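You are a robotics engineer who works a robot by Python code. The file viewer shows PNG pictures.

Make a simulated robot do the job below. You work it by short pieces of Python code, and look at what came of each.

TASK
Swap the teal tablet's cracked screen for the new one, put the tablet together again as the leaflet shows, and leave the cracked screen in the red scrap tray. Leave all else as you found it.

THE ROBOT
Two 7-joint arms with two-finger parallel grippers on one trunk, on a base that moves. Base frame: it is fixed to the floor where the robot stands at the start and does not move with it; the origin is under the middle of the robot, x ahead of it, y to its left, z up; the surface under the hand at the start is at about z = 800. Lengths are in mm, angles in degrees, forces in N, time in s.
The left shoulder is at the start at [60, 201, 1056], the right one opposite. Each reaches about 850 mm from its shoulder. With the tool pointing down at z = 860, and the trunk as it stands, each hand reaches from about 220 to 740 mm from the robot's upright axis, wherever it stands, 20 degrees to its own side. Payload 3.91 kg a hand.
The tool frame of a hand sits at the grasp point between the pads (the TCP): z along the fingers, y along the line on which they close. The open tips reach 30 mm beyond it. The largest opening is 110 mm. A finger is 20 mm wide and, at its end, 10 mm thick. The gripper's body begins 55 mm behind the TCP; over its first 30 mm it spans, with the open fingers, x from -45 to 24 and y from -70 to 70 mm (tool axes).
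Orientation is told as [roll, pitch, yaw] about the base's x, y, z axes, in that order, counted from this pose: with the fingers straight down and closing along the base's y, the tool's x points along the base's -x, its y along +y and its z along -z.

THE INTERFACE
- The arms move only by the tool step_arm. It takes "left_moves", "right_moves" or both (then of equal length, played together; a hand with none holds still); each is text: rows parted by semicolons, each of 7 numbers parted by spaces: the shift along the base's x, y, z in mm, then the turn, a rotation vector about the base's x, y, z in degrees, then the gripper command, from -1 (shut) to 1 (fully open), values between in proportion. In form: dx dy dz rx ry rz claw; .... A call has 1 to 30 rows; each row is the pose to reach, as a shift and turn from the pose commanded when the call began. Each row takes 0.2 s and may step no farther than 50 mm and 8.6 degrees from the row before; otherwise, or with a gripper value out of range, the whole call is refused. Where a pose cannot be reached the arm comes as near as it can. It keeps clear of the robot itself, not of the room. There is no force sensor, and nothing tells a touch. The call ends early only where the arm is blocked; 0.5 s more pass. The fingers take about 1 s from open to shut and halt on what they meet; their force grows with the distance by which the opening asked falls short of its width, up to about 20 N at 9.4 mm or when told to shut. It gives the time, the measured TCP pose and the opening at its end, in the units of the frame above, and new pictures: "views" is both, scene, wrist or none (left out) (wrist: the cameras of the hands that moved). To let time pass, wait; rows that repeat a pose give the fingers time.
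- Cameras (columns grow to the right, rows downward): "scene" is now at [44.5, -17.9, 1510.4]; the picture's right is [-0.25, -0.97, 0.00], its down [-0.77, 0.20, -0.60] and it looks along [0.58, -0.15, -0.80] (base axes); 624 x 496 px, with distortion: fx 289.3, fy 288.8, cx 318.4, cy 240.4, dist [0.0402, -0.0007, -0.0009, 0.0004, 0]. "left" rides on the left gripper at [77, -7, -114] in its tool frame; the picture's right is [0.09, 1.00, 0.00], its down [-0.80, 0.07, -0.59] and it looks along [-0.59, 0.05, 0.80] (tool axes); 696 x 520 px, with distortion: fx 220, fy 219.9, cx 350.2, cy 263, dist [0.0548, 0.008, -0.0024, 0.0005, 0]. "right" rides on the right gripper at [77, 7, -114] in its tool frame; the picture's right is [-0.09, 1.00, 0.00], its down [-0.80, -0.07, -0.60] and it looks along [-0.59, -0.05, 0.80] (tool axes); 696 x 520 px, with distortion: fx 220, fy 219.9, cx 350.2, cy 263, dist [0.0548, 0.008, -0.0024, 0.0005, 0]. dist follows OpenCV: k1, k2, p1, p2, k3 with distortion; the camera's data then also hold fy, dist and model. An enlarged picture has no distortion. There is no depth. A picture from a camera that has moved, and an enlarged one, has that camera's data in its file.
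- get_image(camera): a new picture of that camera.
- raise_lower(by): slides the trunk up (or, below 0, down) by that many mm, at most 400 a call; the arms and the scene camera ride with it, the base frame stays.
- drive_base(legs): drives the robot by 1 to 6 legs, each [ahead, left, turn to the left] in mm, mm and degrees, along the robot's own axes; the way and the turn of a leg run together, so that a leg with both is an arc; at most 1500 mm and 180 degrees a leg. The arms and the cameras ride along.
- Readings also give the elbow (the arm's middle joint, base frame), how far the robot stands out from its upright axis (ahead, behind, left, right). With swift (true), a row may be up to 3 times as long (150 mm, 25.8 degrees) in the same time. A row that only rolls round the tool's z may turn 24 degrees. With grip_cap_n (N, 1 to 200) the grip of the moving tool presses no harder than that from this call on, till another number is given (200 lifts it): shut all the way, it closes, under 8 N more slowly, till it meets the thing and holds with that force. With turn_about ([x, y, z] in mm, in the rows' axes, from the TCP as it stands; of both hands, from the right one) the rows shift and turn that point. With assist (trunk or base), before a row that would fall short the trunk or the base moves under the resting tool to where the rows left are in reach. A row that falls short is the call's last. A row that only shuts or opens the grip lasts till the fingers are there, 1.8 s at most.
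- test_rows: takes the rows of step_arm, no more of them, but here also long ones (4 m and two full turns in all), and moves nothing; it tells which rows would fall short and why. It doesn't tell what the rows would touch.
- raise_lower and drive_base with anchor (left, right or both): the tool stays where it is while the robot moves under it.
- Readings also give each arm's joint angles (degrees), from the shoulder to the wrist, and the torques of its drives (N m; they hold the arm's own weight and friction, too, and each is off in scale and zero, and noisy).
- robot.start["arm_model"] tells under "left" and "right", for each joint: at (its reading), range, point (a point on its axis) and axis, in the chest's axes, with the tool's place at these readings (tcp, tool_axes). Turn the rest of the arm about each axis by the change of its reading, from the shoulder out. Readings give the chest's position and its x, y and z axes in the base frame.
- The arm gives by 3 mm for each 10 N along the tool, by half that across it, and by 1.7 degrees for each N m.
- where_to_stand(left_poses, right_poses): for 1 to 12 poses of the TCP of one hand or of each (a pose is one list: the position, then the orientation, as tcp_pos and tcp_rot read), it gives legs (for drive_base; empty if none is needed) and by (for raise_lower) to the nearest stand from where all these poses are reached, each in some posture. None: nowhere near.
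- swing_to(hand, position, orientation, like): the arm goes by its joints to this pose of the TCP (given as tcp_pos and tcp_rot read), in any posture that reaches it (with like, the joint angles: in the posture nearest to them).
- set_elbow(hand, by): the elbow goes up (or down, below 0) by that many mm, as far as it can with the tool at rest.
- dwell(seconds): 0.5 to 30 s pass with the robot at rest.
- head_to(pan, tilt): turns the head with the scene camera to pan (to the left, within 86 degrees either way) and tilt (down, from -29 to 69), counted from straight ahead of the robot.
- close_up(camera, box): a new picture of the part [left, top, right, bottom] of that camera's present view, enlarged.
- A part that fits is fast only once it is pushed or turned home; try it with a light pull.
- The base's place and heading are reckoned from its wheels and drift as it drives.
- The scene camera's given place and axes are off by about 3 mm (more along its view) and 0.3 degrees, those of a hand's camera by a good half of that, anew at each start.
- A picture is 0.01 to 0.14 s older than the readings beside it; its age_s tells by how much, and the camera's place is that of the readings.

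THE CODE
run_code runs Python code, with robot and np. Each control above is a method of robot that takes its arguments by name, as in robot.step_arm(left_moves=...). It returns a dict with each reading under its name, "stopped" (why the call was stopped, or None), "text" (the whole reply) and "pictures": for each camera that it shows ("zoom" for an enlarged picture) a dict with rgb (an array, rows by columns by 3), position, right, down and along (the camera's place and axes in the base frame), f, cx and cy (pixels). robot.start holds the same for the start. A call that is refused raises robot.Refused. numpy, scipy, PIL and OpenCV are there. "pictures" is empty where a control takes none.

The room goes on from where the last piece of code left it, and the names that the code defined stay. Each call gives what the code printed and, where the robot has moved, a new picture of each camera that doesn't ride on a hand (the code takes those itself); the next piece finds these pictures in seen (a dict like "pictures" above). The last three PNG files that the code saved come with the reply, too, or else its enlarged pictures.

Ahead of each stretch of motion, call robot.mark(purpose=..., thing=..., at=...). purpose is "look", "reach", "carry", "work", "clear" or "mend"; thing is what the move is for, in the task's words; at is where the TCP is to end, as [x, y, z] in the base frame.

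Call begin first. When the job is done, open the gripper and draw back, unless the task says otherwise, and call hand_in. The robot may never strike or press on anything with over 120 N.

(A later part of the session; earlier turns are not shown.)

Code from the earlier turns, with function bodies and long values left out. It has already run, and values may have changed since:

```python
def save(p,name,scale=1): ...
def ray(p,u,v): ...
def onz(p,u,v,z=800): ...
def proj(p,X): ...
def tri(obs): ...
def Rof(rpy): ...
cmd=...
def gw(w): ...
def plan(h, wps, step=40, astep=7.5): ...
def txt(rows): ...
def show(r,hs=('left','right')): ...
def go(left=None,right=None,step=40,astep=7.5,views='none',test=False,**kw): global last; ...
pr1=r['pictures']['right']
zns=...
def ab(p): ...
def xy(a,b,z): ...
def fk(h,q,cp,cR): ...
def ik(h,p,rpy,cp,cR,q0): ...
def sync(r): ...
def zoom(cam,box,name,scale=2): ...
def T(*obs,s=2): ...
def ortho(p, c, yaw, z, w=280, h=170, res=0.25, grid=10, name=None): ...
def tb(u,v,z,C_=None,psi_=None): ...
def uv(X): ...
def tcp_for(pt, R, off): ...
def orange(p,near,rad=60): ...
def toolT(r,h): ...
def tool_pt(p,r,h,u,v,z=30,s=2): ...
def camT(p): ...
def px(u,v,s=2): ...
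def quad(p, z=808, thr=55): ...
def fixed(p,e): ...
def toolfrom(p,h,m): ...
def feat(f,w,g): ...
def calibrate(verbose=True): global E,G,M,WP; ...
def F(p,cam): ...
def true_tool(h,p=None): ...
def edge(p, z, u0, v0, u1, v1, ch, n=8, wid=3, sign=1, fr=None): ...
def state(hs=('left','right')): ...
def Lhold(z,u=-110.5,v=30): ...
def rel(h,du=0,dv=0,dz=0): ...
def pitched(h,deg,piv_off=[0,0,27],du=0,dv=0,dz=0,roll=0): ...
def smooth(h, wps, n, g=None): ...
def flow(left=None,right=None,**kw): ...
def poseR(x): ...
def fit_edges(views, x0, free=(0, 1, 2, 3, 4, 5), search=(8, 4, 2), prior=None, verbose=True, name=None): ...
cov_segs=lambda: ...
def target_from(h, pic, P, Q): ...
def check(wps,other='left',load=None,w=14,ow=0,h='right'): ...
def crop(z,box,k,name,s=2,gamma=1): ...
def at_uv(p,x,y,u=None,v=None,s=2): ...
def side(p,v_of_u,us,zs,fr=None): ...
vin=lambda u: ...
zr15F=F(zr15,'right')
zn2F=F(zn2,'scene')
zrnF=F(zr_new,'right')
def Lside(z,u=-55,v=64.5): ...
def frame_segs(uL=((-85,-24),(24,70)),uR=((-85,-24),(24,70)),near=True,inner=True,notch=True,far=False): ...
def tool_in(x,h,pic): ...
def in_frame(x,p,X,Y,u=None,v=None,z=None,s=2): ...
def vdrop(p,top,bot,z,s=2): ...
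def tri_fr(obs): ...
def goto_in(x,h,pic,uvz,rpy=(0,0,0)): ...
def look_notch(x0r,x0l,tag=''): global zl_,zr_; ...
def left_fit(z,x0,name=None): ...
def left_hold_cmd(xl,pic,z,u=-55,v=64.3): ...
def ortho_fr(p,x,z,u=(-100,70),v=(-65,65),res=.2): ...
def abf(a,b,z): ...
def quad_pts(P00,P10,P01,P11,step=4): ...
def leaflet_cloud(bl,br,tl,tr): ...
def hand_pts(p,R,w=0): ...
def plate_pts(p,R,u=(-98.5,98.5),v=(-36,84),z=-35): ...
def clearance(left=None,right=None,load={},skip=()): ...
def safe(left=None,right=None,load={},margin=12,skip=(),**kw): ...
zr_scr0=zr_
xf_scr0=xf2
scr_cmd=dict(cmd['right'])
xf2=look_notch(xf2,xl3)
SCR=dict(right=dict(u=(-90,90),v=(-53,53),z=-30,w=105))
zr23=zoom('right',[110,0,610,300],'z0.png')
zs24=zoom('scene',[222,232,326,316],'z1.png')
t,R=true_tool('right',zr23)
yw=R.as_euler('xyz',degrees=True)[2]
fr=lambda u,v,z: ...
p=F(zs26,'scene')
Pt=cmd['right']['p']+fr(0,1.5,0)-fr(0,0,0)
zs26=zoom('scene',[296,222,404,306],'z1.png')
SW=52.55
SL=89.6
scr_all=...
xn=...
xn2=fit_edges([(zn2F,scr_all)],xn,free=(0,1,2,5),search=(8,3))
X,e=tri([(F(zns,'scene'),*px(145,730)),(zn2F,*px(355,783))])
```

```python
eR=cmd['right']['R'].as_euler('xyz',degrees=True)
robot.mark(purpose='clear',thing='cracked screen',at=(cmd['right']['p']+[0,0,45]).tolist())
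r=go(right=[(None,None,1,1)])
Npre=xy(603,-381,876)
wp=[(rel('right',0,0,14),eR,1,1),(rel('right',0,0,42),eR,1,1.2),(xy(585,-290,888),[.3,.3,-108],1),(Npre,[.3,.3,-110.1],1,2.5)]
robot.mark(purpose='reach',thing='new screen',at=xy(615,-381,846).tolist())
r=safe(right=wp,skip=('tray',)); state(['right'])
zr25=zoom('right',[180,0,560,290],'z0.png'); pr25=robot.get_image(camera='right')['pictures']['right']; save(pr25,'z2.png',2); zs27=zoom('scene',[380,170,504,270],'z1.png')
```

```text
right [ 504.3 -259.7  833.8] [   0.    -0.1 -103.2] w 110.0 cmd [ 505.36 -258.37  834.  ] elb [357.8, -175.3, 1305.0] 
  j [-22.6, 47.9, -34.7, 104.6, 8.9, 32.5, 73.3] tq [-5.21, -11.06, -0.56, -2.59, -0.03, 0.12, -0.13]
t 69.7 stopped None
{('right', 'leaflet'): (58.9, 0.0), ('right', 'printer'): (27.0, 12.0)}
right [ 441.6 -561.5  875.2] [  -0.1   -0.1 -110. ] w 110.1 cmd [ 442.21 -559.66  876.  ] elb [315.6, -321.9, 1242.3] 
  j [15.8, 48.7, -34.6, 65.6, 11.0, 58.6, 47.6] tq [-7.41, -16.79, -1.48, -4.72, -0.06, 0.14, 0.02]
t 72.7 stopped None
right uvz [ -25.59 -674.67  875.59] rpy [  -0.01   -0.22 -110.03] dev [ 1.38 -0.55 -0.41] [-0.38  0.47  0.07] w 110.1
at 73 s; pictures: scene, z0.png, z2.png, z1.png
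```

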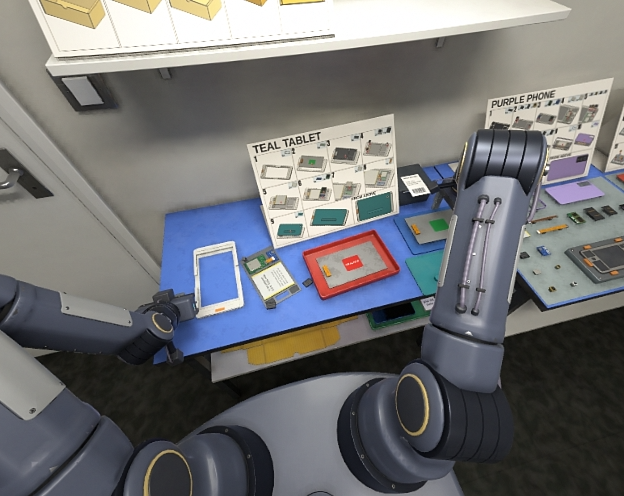

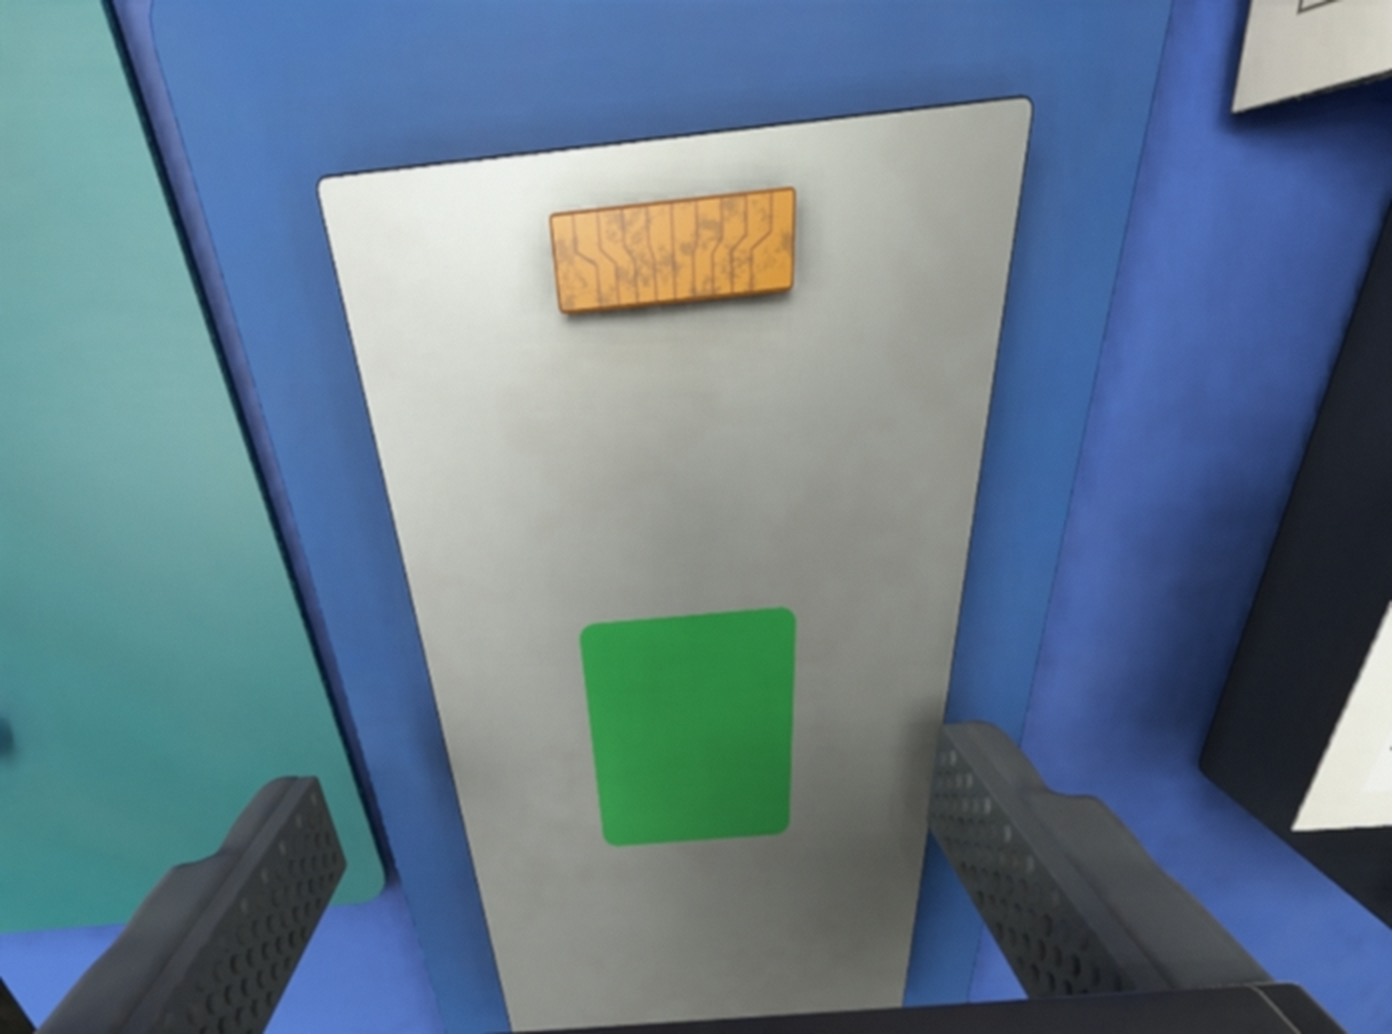

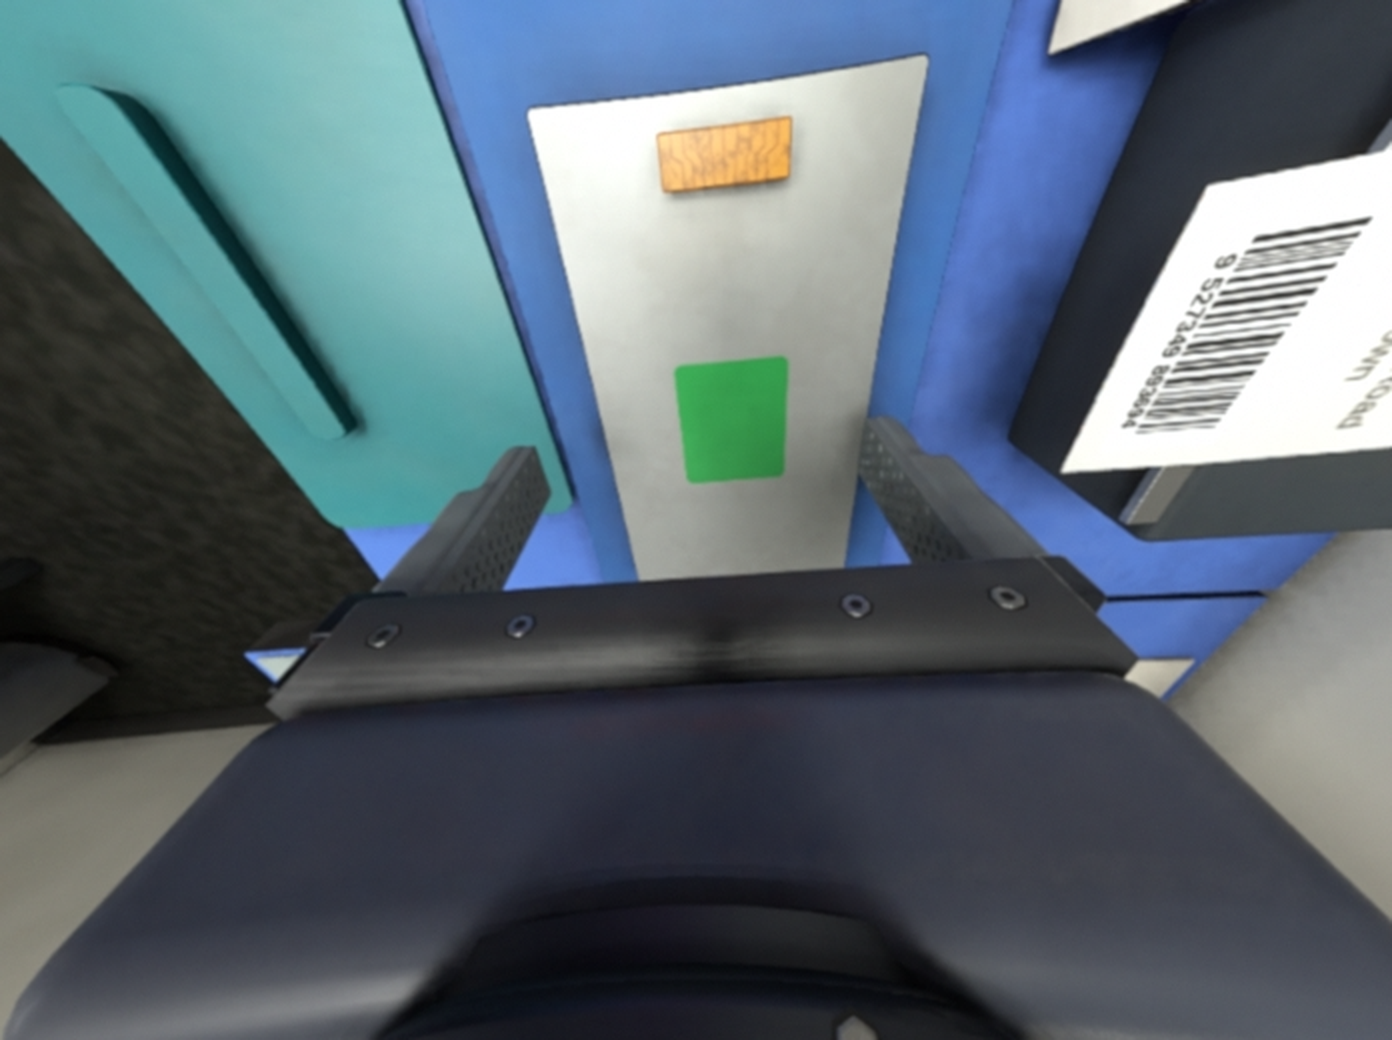

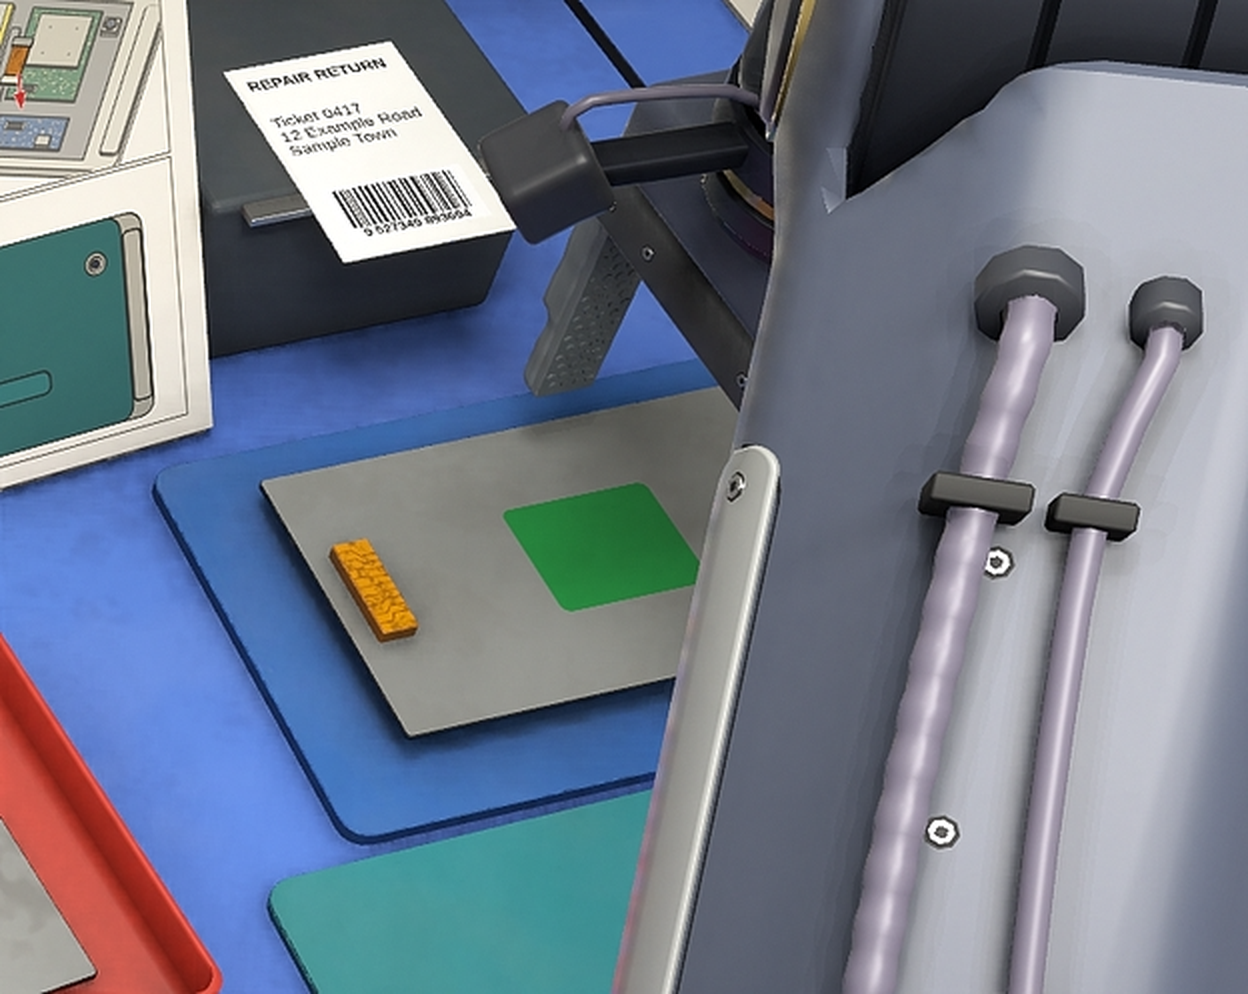

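```python
NW=[-.33,-.33,-.33]
def scr_segs(u1=60,gap=None):
    S=[((-SL,-48,0),(-SL,48,0),NW,1)]
    for a,b in ([(-85,u1)] if gap is None else [(-85,gap[0]),(gap[1],u1)]):
        if b-a>4: S+=[((a,SW,0),(b,SW,0),[-1,0,0] if 0 else NW,1),((b,-SW,0),(a,-SW,0),NW,1)]
    return S
def in_hand_guess(pic,z=-27.5,h='right'):
    t,R=true_tool(h,pic); return np.r_[t+R.apply([0,0,z]),R.as_euler('xyz',degrees=True)]
for pic in (zr_scr0,zr23):
    xs=fit_edges([(F(pic,'right'),scr_segs(45,(-14,22)))],in_hand_guess(pic),search=(5,2),prior=[5,5,5,.5,.5,2]); print('  tool in old screen',tool_in(xs,'right',pic))
    if pic is zr_scr0:
        Rr=Rof(xf_scr0[3:]); print('  old screen in frame',Rr.inv().apply(xs[:3]-xf_scr0[:3]),(Rr.inv()*Rof(xs[3:])).as_euler('xyz',degrees=True))
xn=fit_edges([(F(zr25,'right'),scr_segs(15)+[((70,-SW,0),(20,-SW,0),NW,1)])],np.r_[xy(615,-381,820),0,0,-110.1],search=(16,6,2),prior=[9,9,9,.4,.4,2],name='z'); print(ab(xn[:3]),tool_in(xn,'right',zr25))
X,e=tri([(F(zs27,'scene'),*px(343,262)),(F(pr25,'right'),*px(1207,185))]); print('label',ab(X),e)
X,e=tri([(F(zs27,'scene'),*px(515,229)),(F(pr25,'right'),*px(1062,471))]); print('label',ab(X),e)
X,e=tri([(F(zs27,'scene'),*px(262,483)),(F(zr25,'right'),*px(1032,97))]); print('corner',ab(X),e)
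X,e=tri([(F(zs27,'scene'),*px(213,428)),(F(zr25,'right'),*px(1232,113))]); print('leaflet corner',ab(X),e)
```

```text
fit [681.63  71.06 804.56   0.29   0.29 -18.48] uv [ -0.65   0.   804.56] n 68 med mm 0.02254032467807243
  tool in old screen (array([-2.01,  0.67, 28.77]), array([-0.52, -0.31,  0.19]))
  old screen in frame [ 0.47 -0.4  -4.51] [ 0.28  0.12 -0.03]
fit [ 504.24 -260.5   837.08    0.33   -0.06 -103.54] uv [ -63.34 -370.77  837.08] n 68 med mm 0.020654529441437048
  tool in old screen (array([-1.94,  0.39, 28.91]), array([-0.15, -0.24,  0.16]))
fit [ 457.21 -562.23  818.43    0.11    0.19 -110.18] uv [ -11.93 -671.79  818.43] n 86 med mm 0.014413626139540663
[ 618.   -378.44  818.43] (array([  3.08, -13.47,  57.19]), array([-0.12, -0.41,  0.14]))
label [ 699.21 -319.55  881.23] [1.15, 1.15]
label [ 689.14 -369.04  892.36] [1.56, 1.56]
corner [ 668.22 -291.09  821.65] [2.51, 2.51]
leaflet corner [ 703.34 -294.03  809.49] [2.13, 2.13]
at 73 s; pictures: z0.png
```

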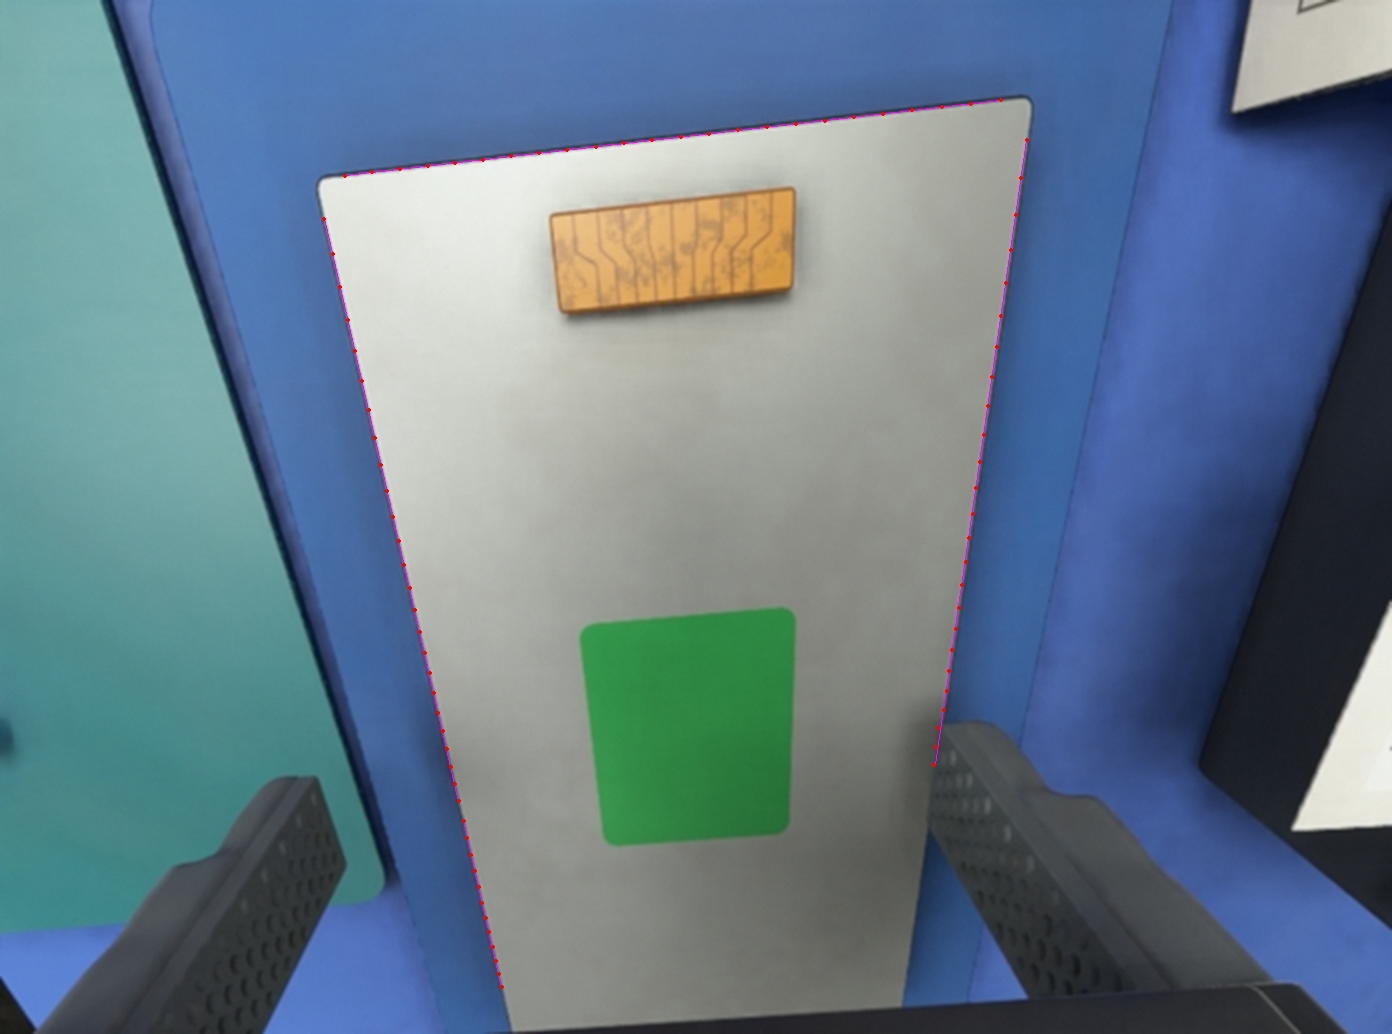

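```python
SW=51.95; SL=88.9
xs=fit_edges([(F(zr_scr0,'right'),scr_segs(45,(-14,22)))],in_hand_guess(zr_scr0),search=(5,2),prior=[5,5,5,.5,.5,2]); print('  tool in old screen',tool_in(xs,'right',zr_scr0))
Rr=Rof(xf_scr0[3:]); OLD_IN_FRAME=Rr.inv().apply(xs[:3]-xf_scr0[:3]); print(OLD_IN_FRAME)
xn=fit_edges([(F(zr25,'right'),scr_segs(15)+[((70,-SW,0),(20,-SW,0),NW,1)])],xn,search=(4,2),prior=[9,9,9,.4,.4,2]); print(tool_in(xn,'right',zr25))
for z in (870,880,890): print('label edge from the hand camera',z,ab(onz(F(pr25,'right'),*px(1062,471),z)),ab(onz(F(pr25,'right'),*px(1207,185),z)))
P,Q=goto_in(xn,'right',zr25,[0,0,35]); print(ab(P))
r=go(right=[(P+[0,0,7],Q,1,2),(P,None,None,2)]); state(['right'])
zr26=zoom('right',[180,0,560,290],'z0.png')
xn=fit_edges([(F(zr26,'right'),scr_segs(50,(-12,28)))],xn,search=(5,2),prior=[9,9,9,.4,.4,2]); print(tool_in(xn,'right',zr26))
zs28=zoom('scene',[380,170,504,270],'z1.png')
```

```text
fit [681.14  71.32 806.17   0.3    0.28 -18.48] uv [ -1.19   0.09 806.17] n 68 med mm 0.020132763299759077
  tool in old screen (array([-1.45,  0.58, 27.17]), array([-0.53, -0.3 ,  0.18]))
[-0.08 -0.31 -2.9 ]
fit [ 457.27 -561.74  820.33    0.19    0.21 -110.18] uv [ -12.02 -671.3   820.33] n 86 med mm 0.0115560306937339
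(array([  3.55, -13.28,  55.31]), array([-0.2 , -0.44,  0.15]))
label edge from the hand camera 870 [ 710.08 -384.19  870.  ] [ 710.23 -320.87  870.  ]
label edge from the hand camera 880 [ 701.63 -377.63  880.  ] [ 701.76 -319.75  880.  ]
label edge from the hand camera 890 [ 693.17 -371.06  890.  ] [ 693.3  -318.63  890.  ]
[ 616.4  -377.56  855.75]
right [ 453.5 -561.   853.4] [   0.4    0.4 -110. ] w 110.1 cmd [ 455.99 -560.86  855.75] elb [324.8, -331.4, 1225.3] 
  j [16.8, 51.9, -33.5, 63.2, 12.1, 57.6, 48.1] tq [-7.09, -17.34, -0.9, -4.14, 0.0, 0.15, -0.06]
t 74.0 stopped None
right uvz [ -11.51 -672.36  854.  ] rpy [   0.38    0.2  -110.05] dev [ 2.01 -1.48 -1.75] [-0.47  0.3   0.2 ] w 110.1
fit [ 458.05 -563.23  820.24    0.13    0.12 -110.14] uv [ -10.81 -672.47  820.24] n 70 med mm 0.010704889295061411
(array([-0.17, -0.62, 33.76]), array([0.25, 0.07, 0.1 ]))
at 74 s; pictures: scene, z0.png, z1.png
```

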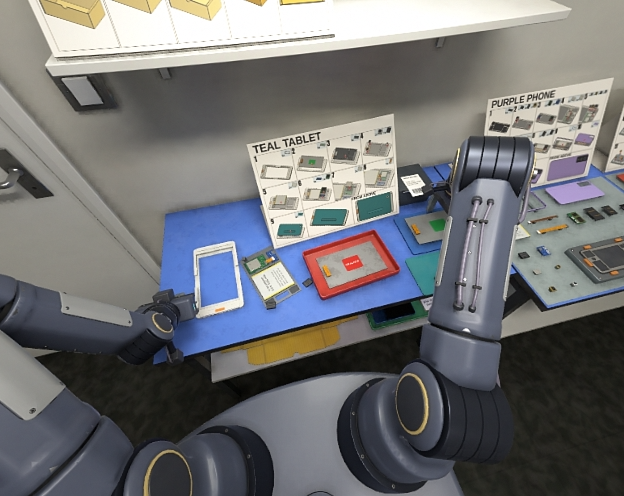

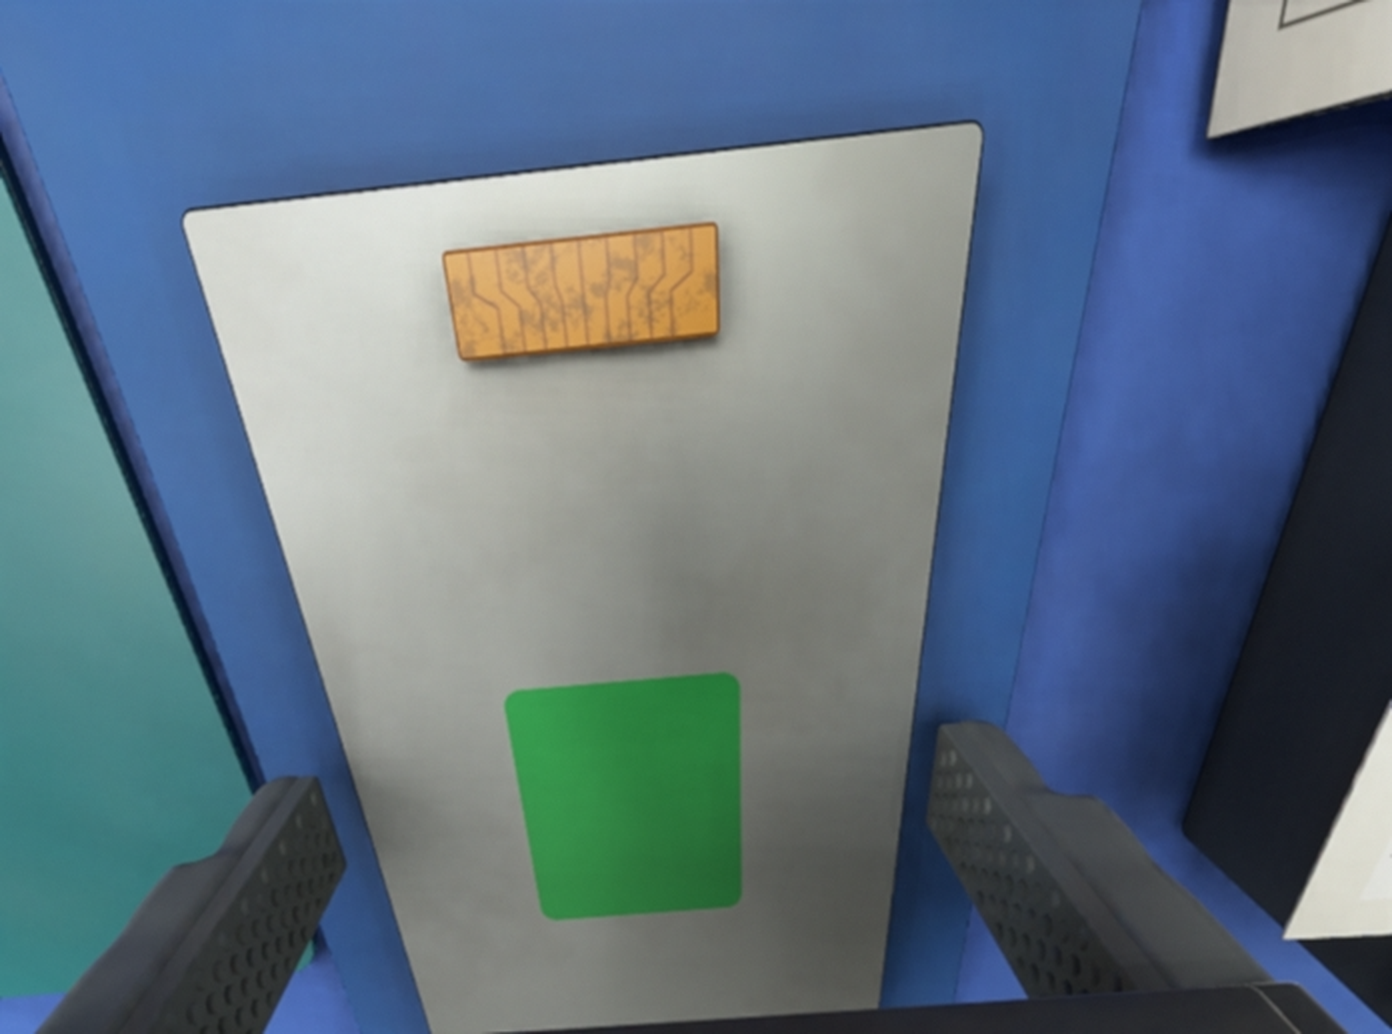

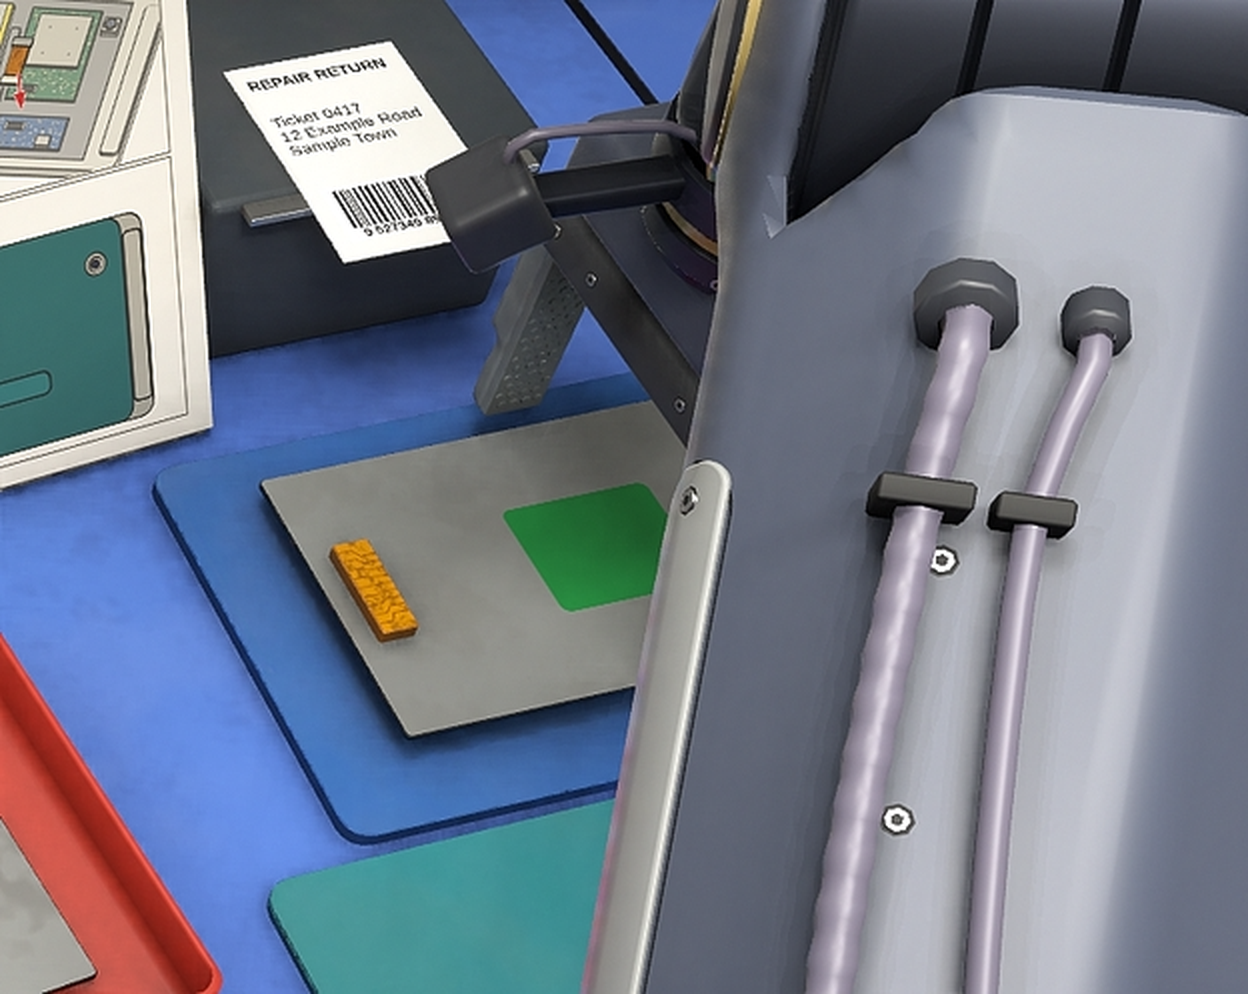

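```python
P,Q=goto_in(xn,'right',zr26,[0,0.4,26.2],rpy=(0,0,0.05))
r=go(right=[(P+[0,0,4],Q,1,1),(P,None,None,2)])
zr27=zoom('right',[180,0,560,290],'z0.png')
xn=fit_edges([(F(zr27,'right'),scr_segs(45,(-14,24)))],xn,search=(5,2),prior=[9,9,9,.4,.4,2]); ti=tool_in(xn,'right',zr27); print(ti)
assert abs(ti[0][1]-.4)<1.5 and 25.2<ti[0][2]<27.0
r=go(right=[(None,None,-1,1)]); state(['right'])
zr27=zoom('right',[180,0,560,290],'z0.png')
xn=fit_edges([(F(zr27,'right'),scr_segs(45,(-14,24)))],xn,search=(5,2),prior=[9,9,9,.4,.4,2]); print(tool_in(xn,'right',zr27))
```

```text
right [ 455.  -562.4  846. ] [   0.4    0.4 -110. ] w 110.1 cmd [ 456.91 -561.36  848.19] elb [328.2, -333.0, 1220.0] 
  j [17.2, 52.9, -33.3, 62.7, 12.3, 57.1, 48.1] tq [-7.33, -16.6, -0.79, -4.54, 0.06, 0.19, 0.06]
t 74.9 stopped None
fit [ 456.66 -561.79  819.8     0.12    0.08 -110.13] uv [ -12.59 -671.54  819.8 ] n 68 med mm 0.012218639727639882
(array([ 0.1 ,  0.86, 26.88]), array([0.37, 0.05, 0.08]))
right [ 454.7 -562.6  846.2] [   0.1    0.3 -110.4] w 104.2 cmd [ 456.91 -561.36  848.19] elb [326.8, -333.9, 1221.9] 
  j [17.3, 53.1, -33.4, 62.3, 12.4, 57.8, 48.6] tq [-7.23, -17.45, -0.88, -4.98, 0.03, 0.25, -0.06]
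t 76.4 stopped None
right uvz [ -11.79 -672.37  847.27] rpy [   0.03    0.24 -110.5 ] dev [ 0.7  -1.31 -0.91] [-0.32  0.35 -0.21] w 104.2
fit [ 457.04 -562.91  820.47    0.14    0.   -110.14] uv [ -11.87 -672.49  820.47] n 68 med mm 0.014949508541475396
(array([-0.12,  0.14, 26.8 ]), array([-0.12,  0.24, -0.36]))
at 76 s; pictures: scene, z0.png
```

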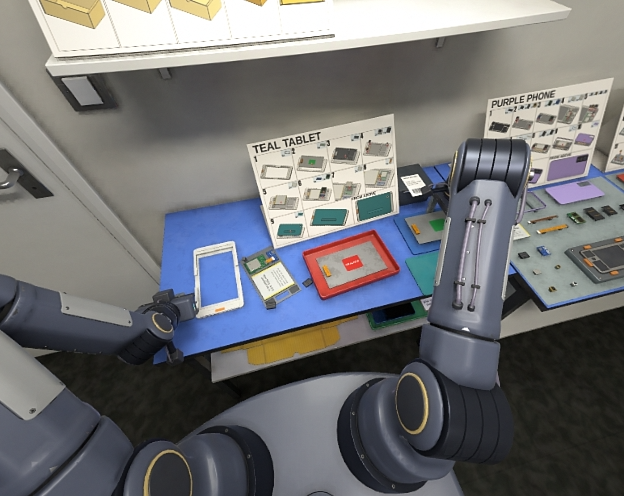

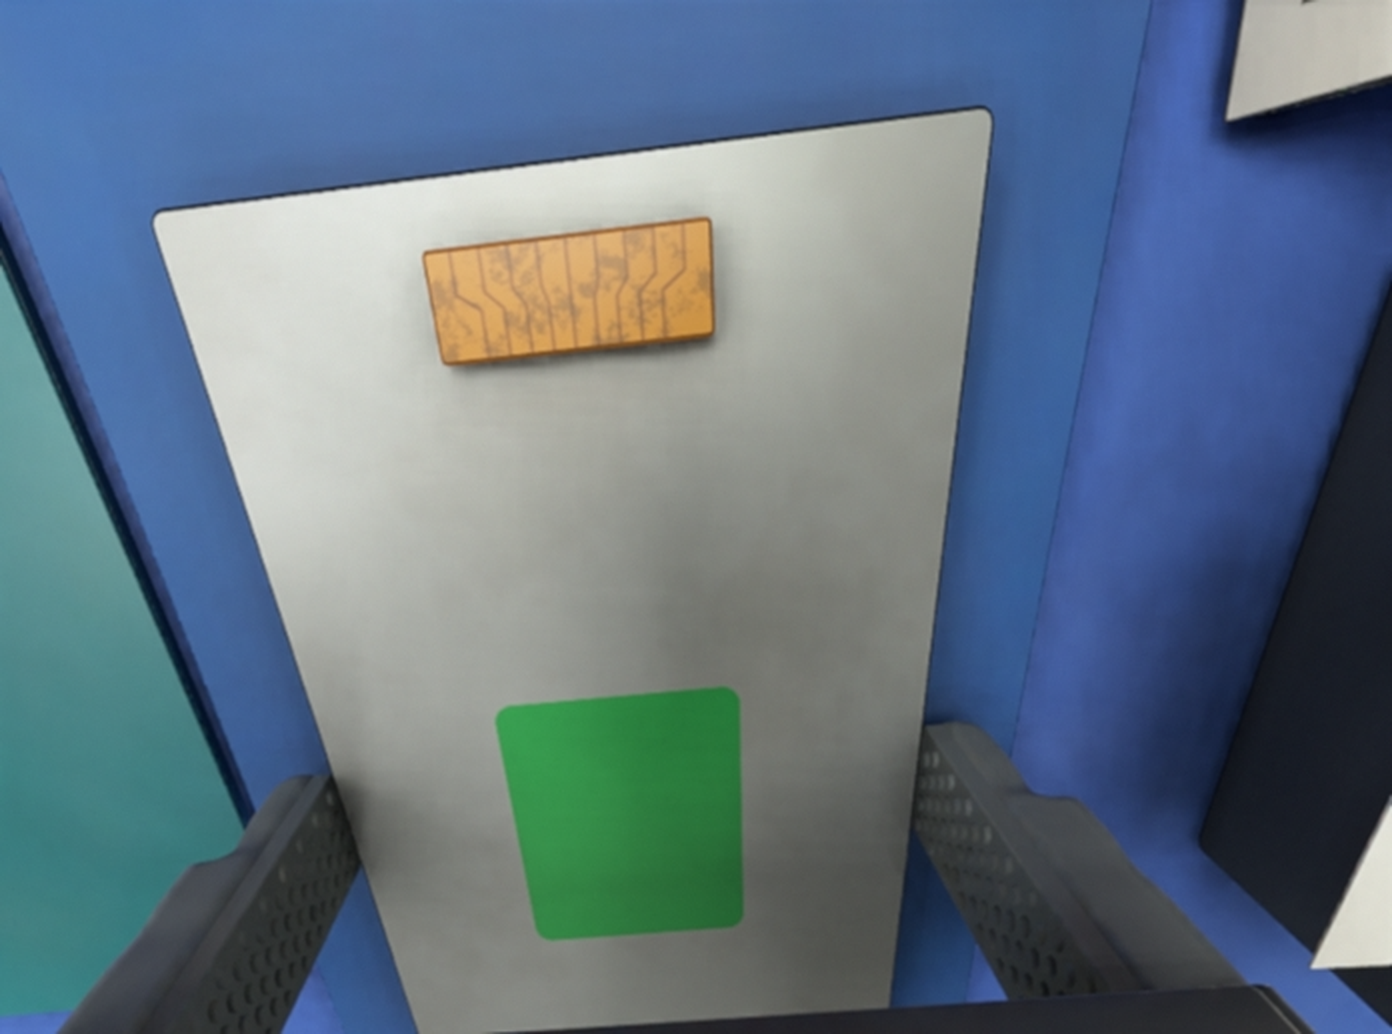

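```python
eR=cmd['right']['R'].as_euler('xyz',degrees=True); e_s=scr_cmd['R'].as_euler('xyz',degrees=True); print(e_s)
Ph=scr_cmd['p']+tb(1.2,-.3,12.5)-tb(0,0,0)
wp=[(cmd['right']['p']+xy(-2,0,12),eR,-1,1.2),(xy(590,-360,884),[.3,.3,-109],-1,1.8),(xy(555,-120,892),[.3,.3,-85],-1),(xy(548,90,892),[.3,.3,-45],-1),(xy(574,215,882),[.3,.3,-21],-1),(Ph+xy(-4,-8,14),e_s,-1,2.5),(Ph,e_s,-1,1.5)]
robot.mark(purpose='carry',thing='new screen',at=scr_cmd['p'].tolist())
r=safe(right=wp,load=SCR,margin=7); state(['right'])
zr28=zoom('right',[180,0,560,290],'z0.png')
p=robot.get_image(camera='left')['pictures']['left']; zl28=zoom('left',[100,120,340,300],'z1.png'); zs29=zoom('scene',[170,235,274,320],'z2.png')
```

```text
[  0.11   0.44 -18.49]
{('right', 'leaflet'): (35.6, 18.75), ('right', 'tray'): (34.5, 6.0), ('right', 'printer'): (8.9, 0.0), 'hands': (25.5, 23.75)}
right [680.7  69.7 844.8] [  0.4   0.3 -18.6] w 104.2 cmd [682.89  70.86 845.8 ] elb [427.7, -28.7, 1209.6] 
  j [-40.9, 75.8, -10.0, 57.2, -6.8, 59.6, 39.8] tq [-6.65, -18.63, 0.61, -5.11, 0.03, 0.32, -0.09]
t 82.4 stopped None
right uvz [ -2.12   1.19 845.76] rpy [  0.29   0.16 -18.7 ] dev [-2.73  0.98 -0.04] [ 0.08 -0.33 -0.21] w 104.2
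at 82 s; pictures: scene, z0.png, z1.png, z2.png
```

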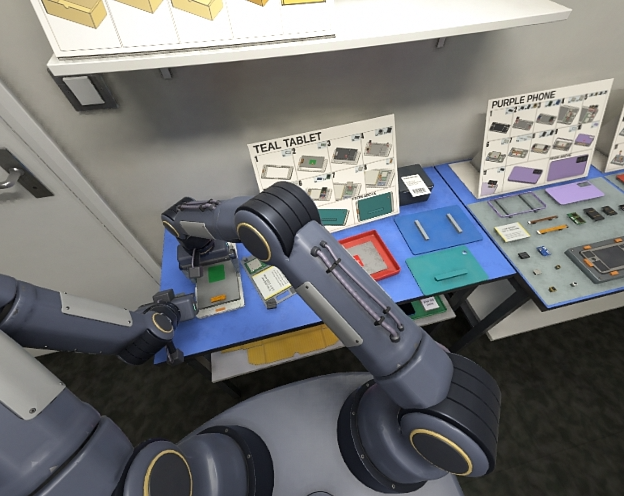

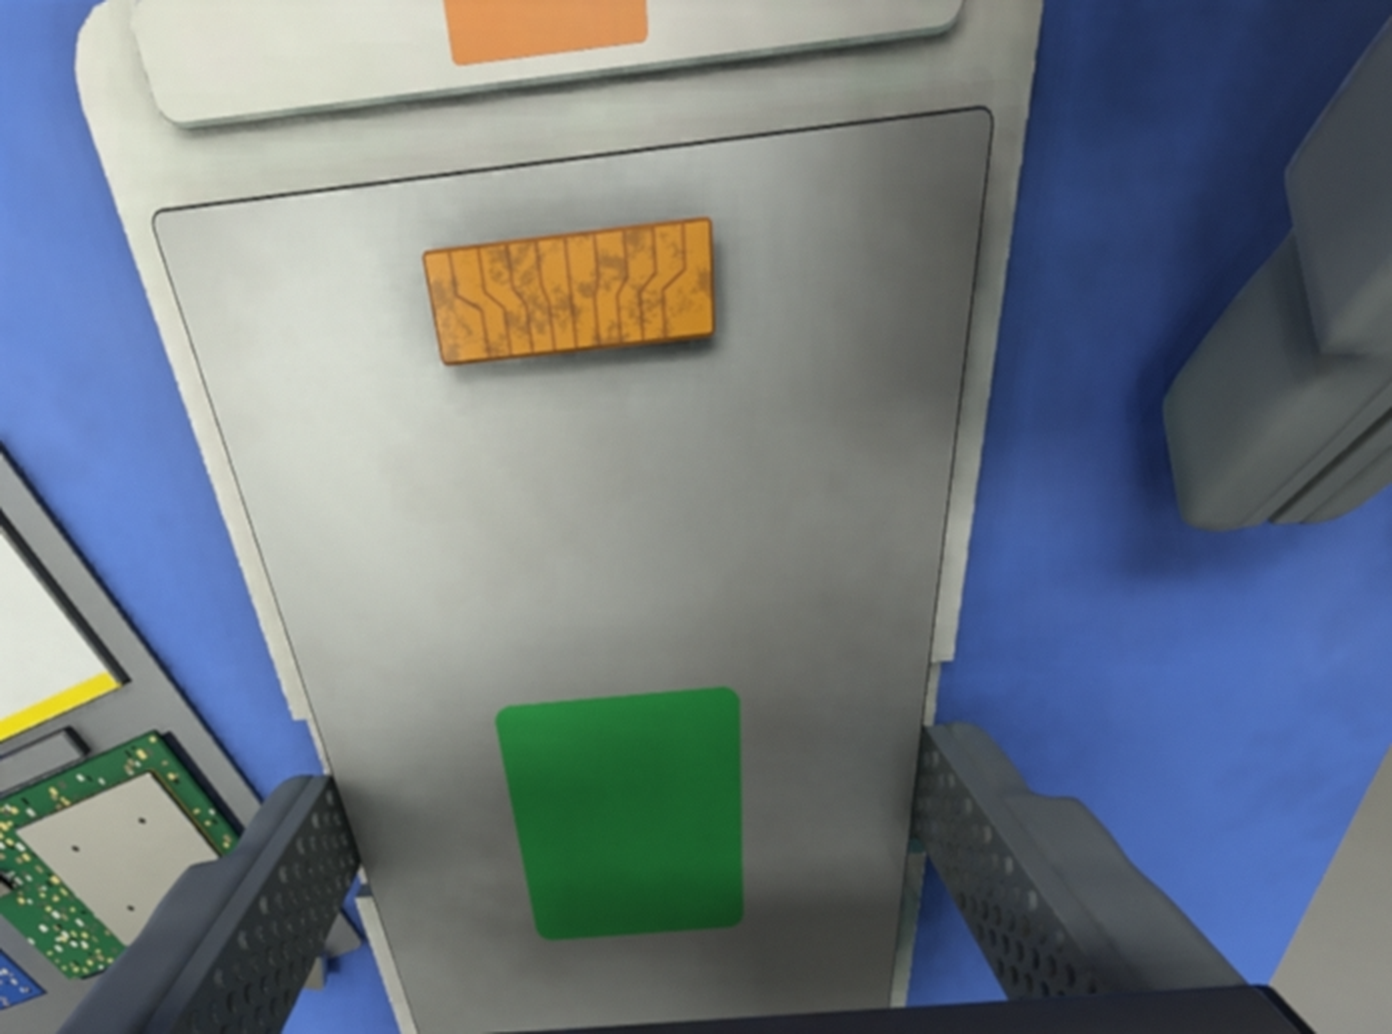

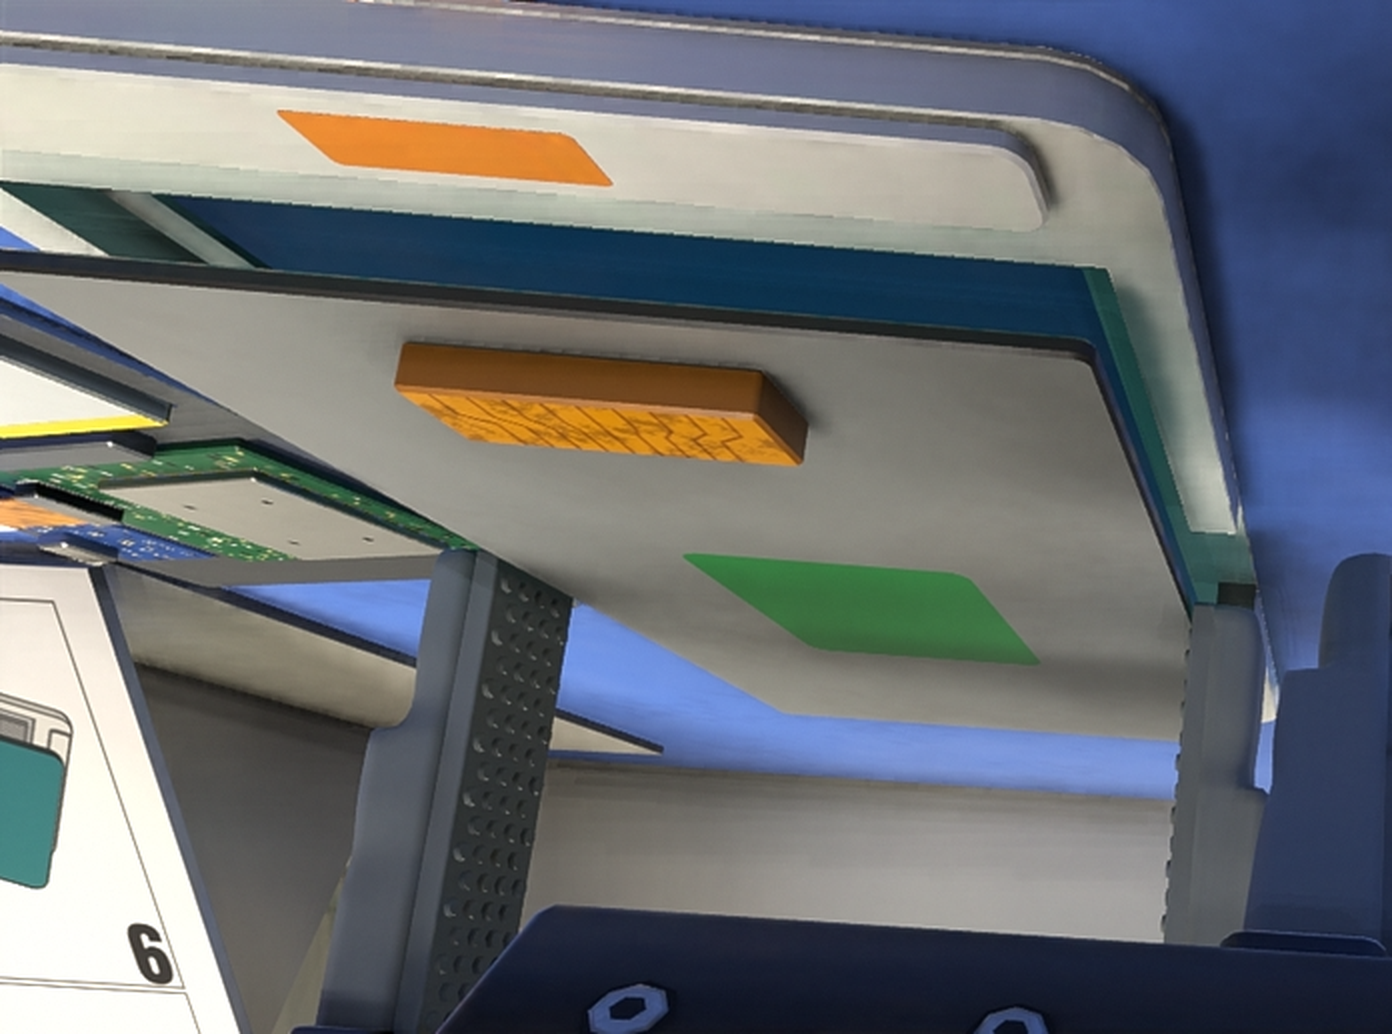

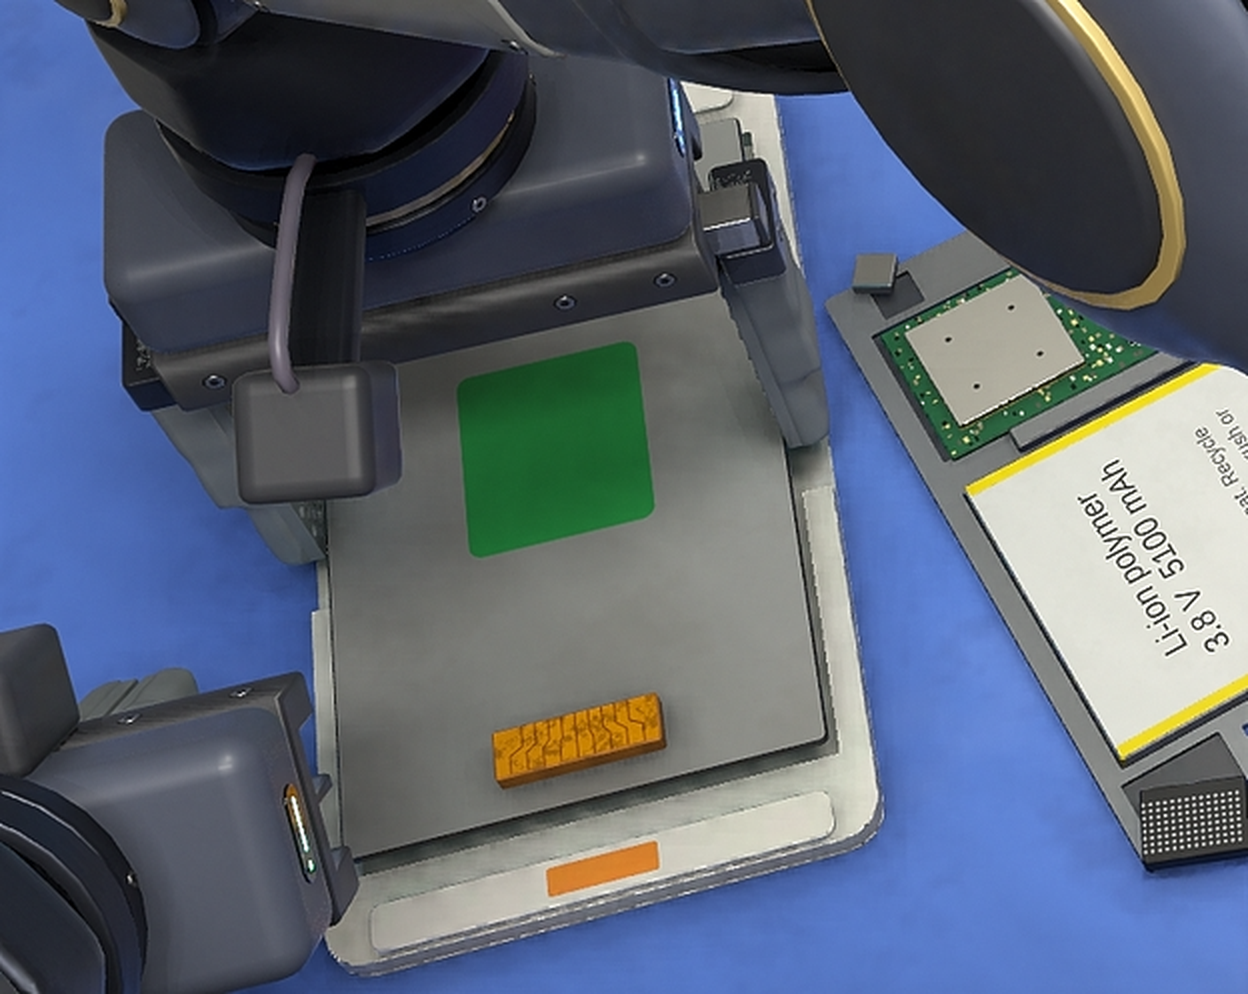

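```python
import inspect
from PIL import Image
Image.fromarray(zr28['rgb']).save('a_zr28.png')
Image.fromarray(zl28['rgb']).save('a_zl28.png')
print(zr28['rgb'].shape, zl28['rgb'].shape, zr28.keys())
print(xf2, cmd)
```

```text
(517, 696, 3) (517, 696, 3) dict_keys(['position', 'right', 'down', 'along', 'f', 'cx', 'cy', 'age_s', 'rgb'])
[682.74  70.43 808.35   0.01   0.13 -18.42] {'left': {'p': array([642.13, 176.3 , 853.5 ]), 'R': Rotation.from_matrix(array([[ 0.67,  0.33, -0.67],
                            [-0.23,  0.94,  0.23],
                            [ 0.7 ,  0.  ,  0.71]])), 'g': -1}, 'right': {'p': array([682.89,  70.86, 845.8 ]), 'R': Rotation.from_matrix(array([[ 0.95,  0.32,  0.01],
                            [-0.32,  0.95, -0.  ],
                            [-0.01,  0.  ,  1.  ]])), 'g': -1.0}}
at 82 s; pictures: a_zr28.png, a_zl28.png
```

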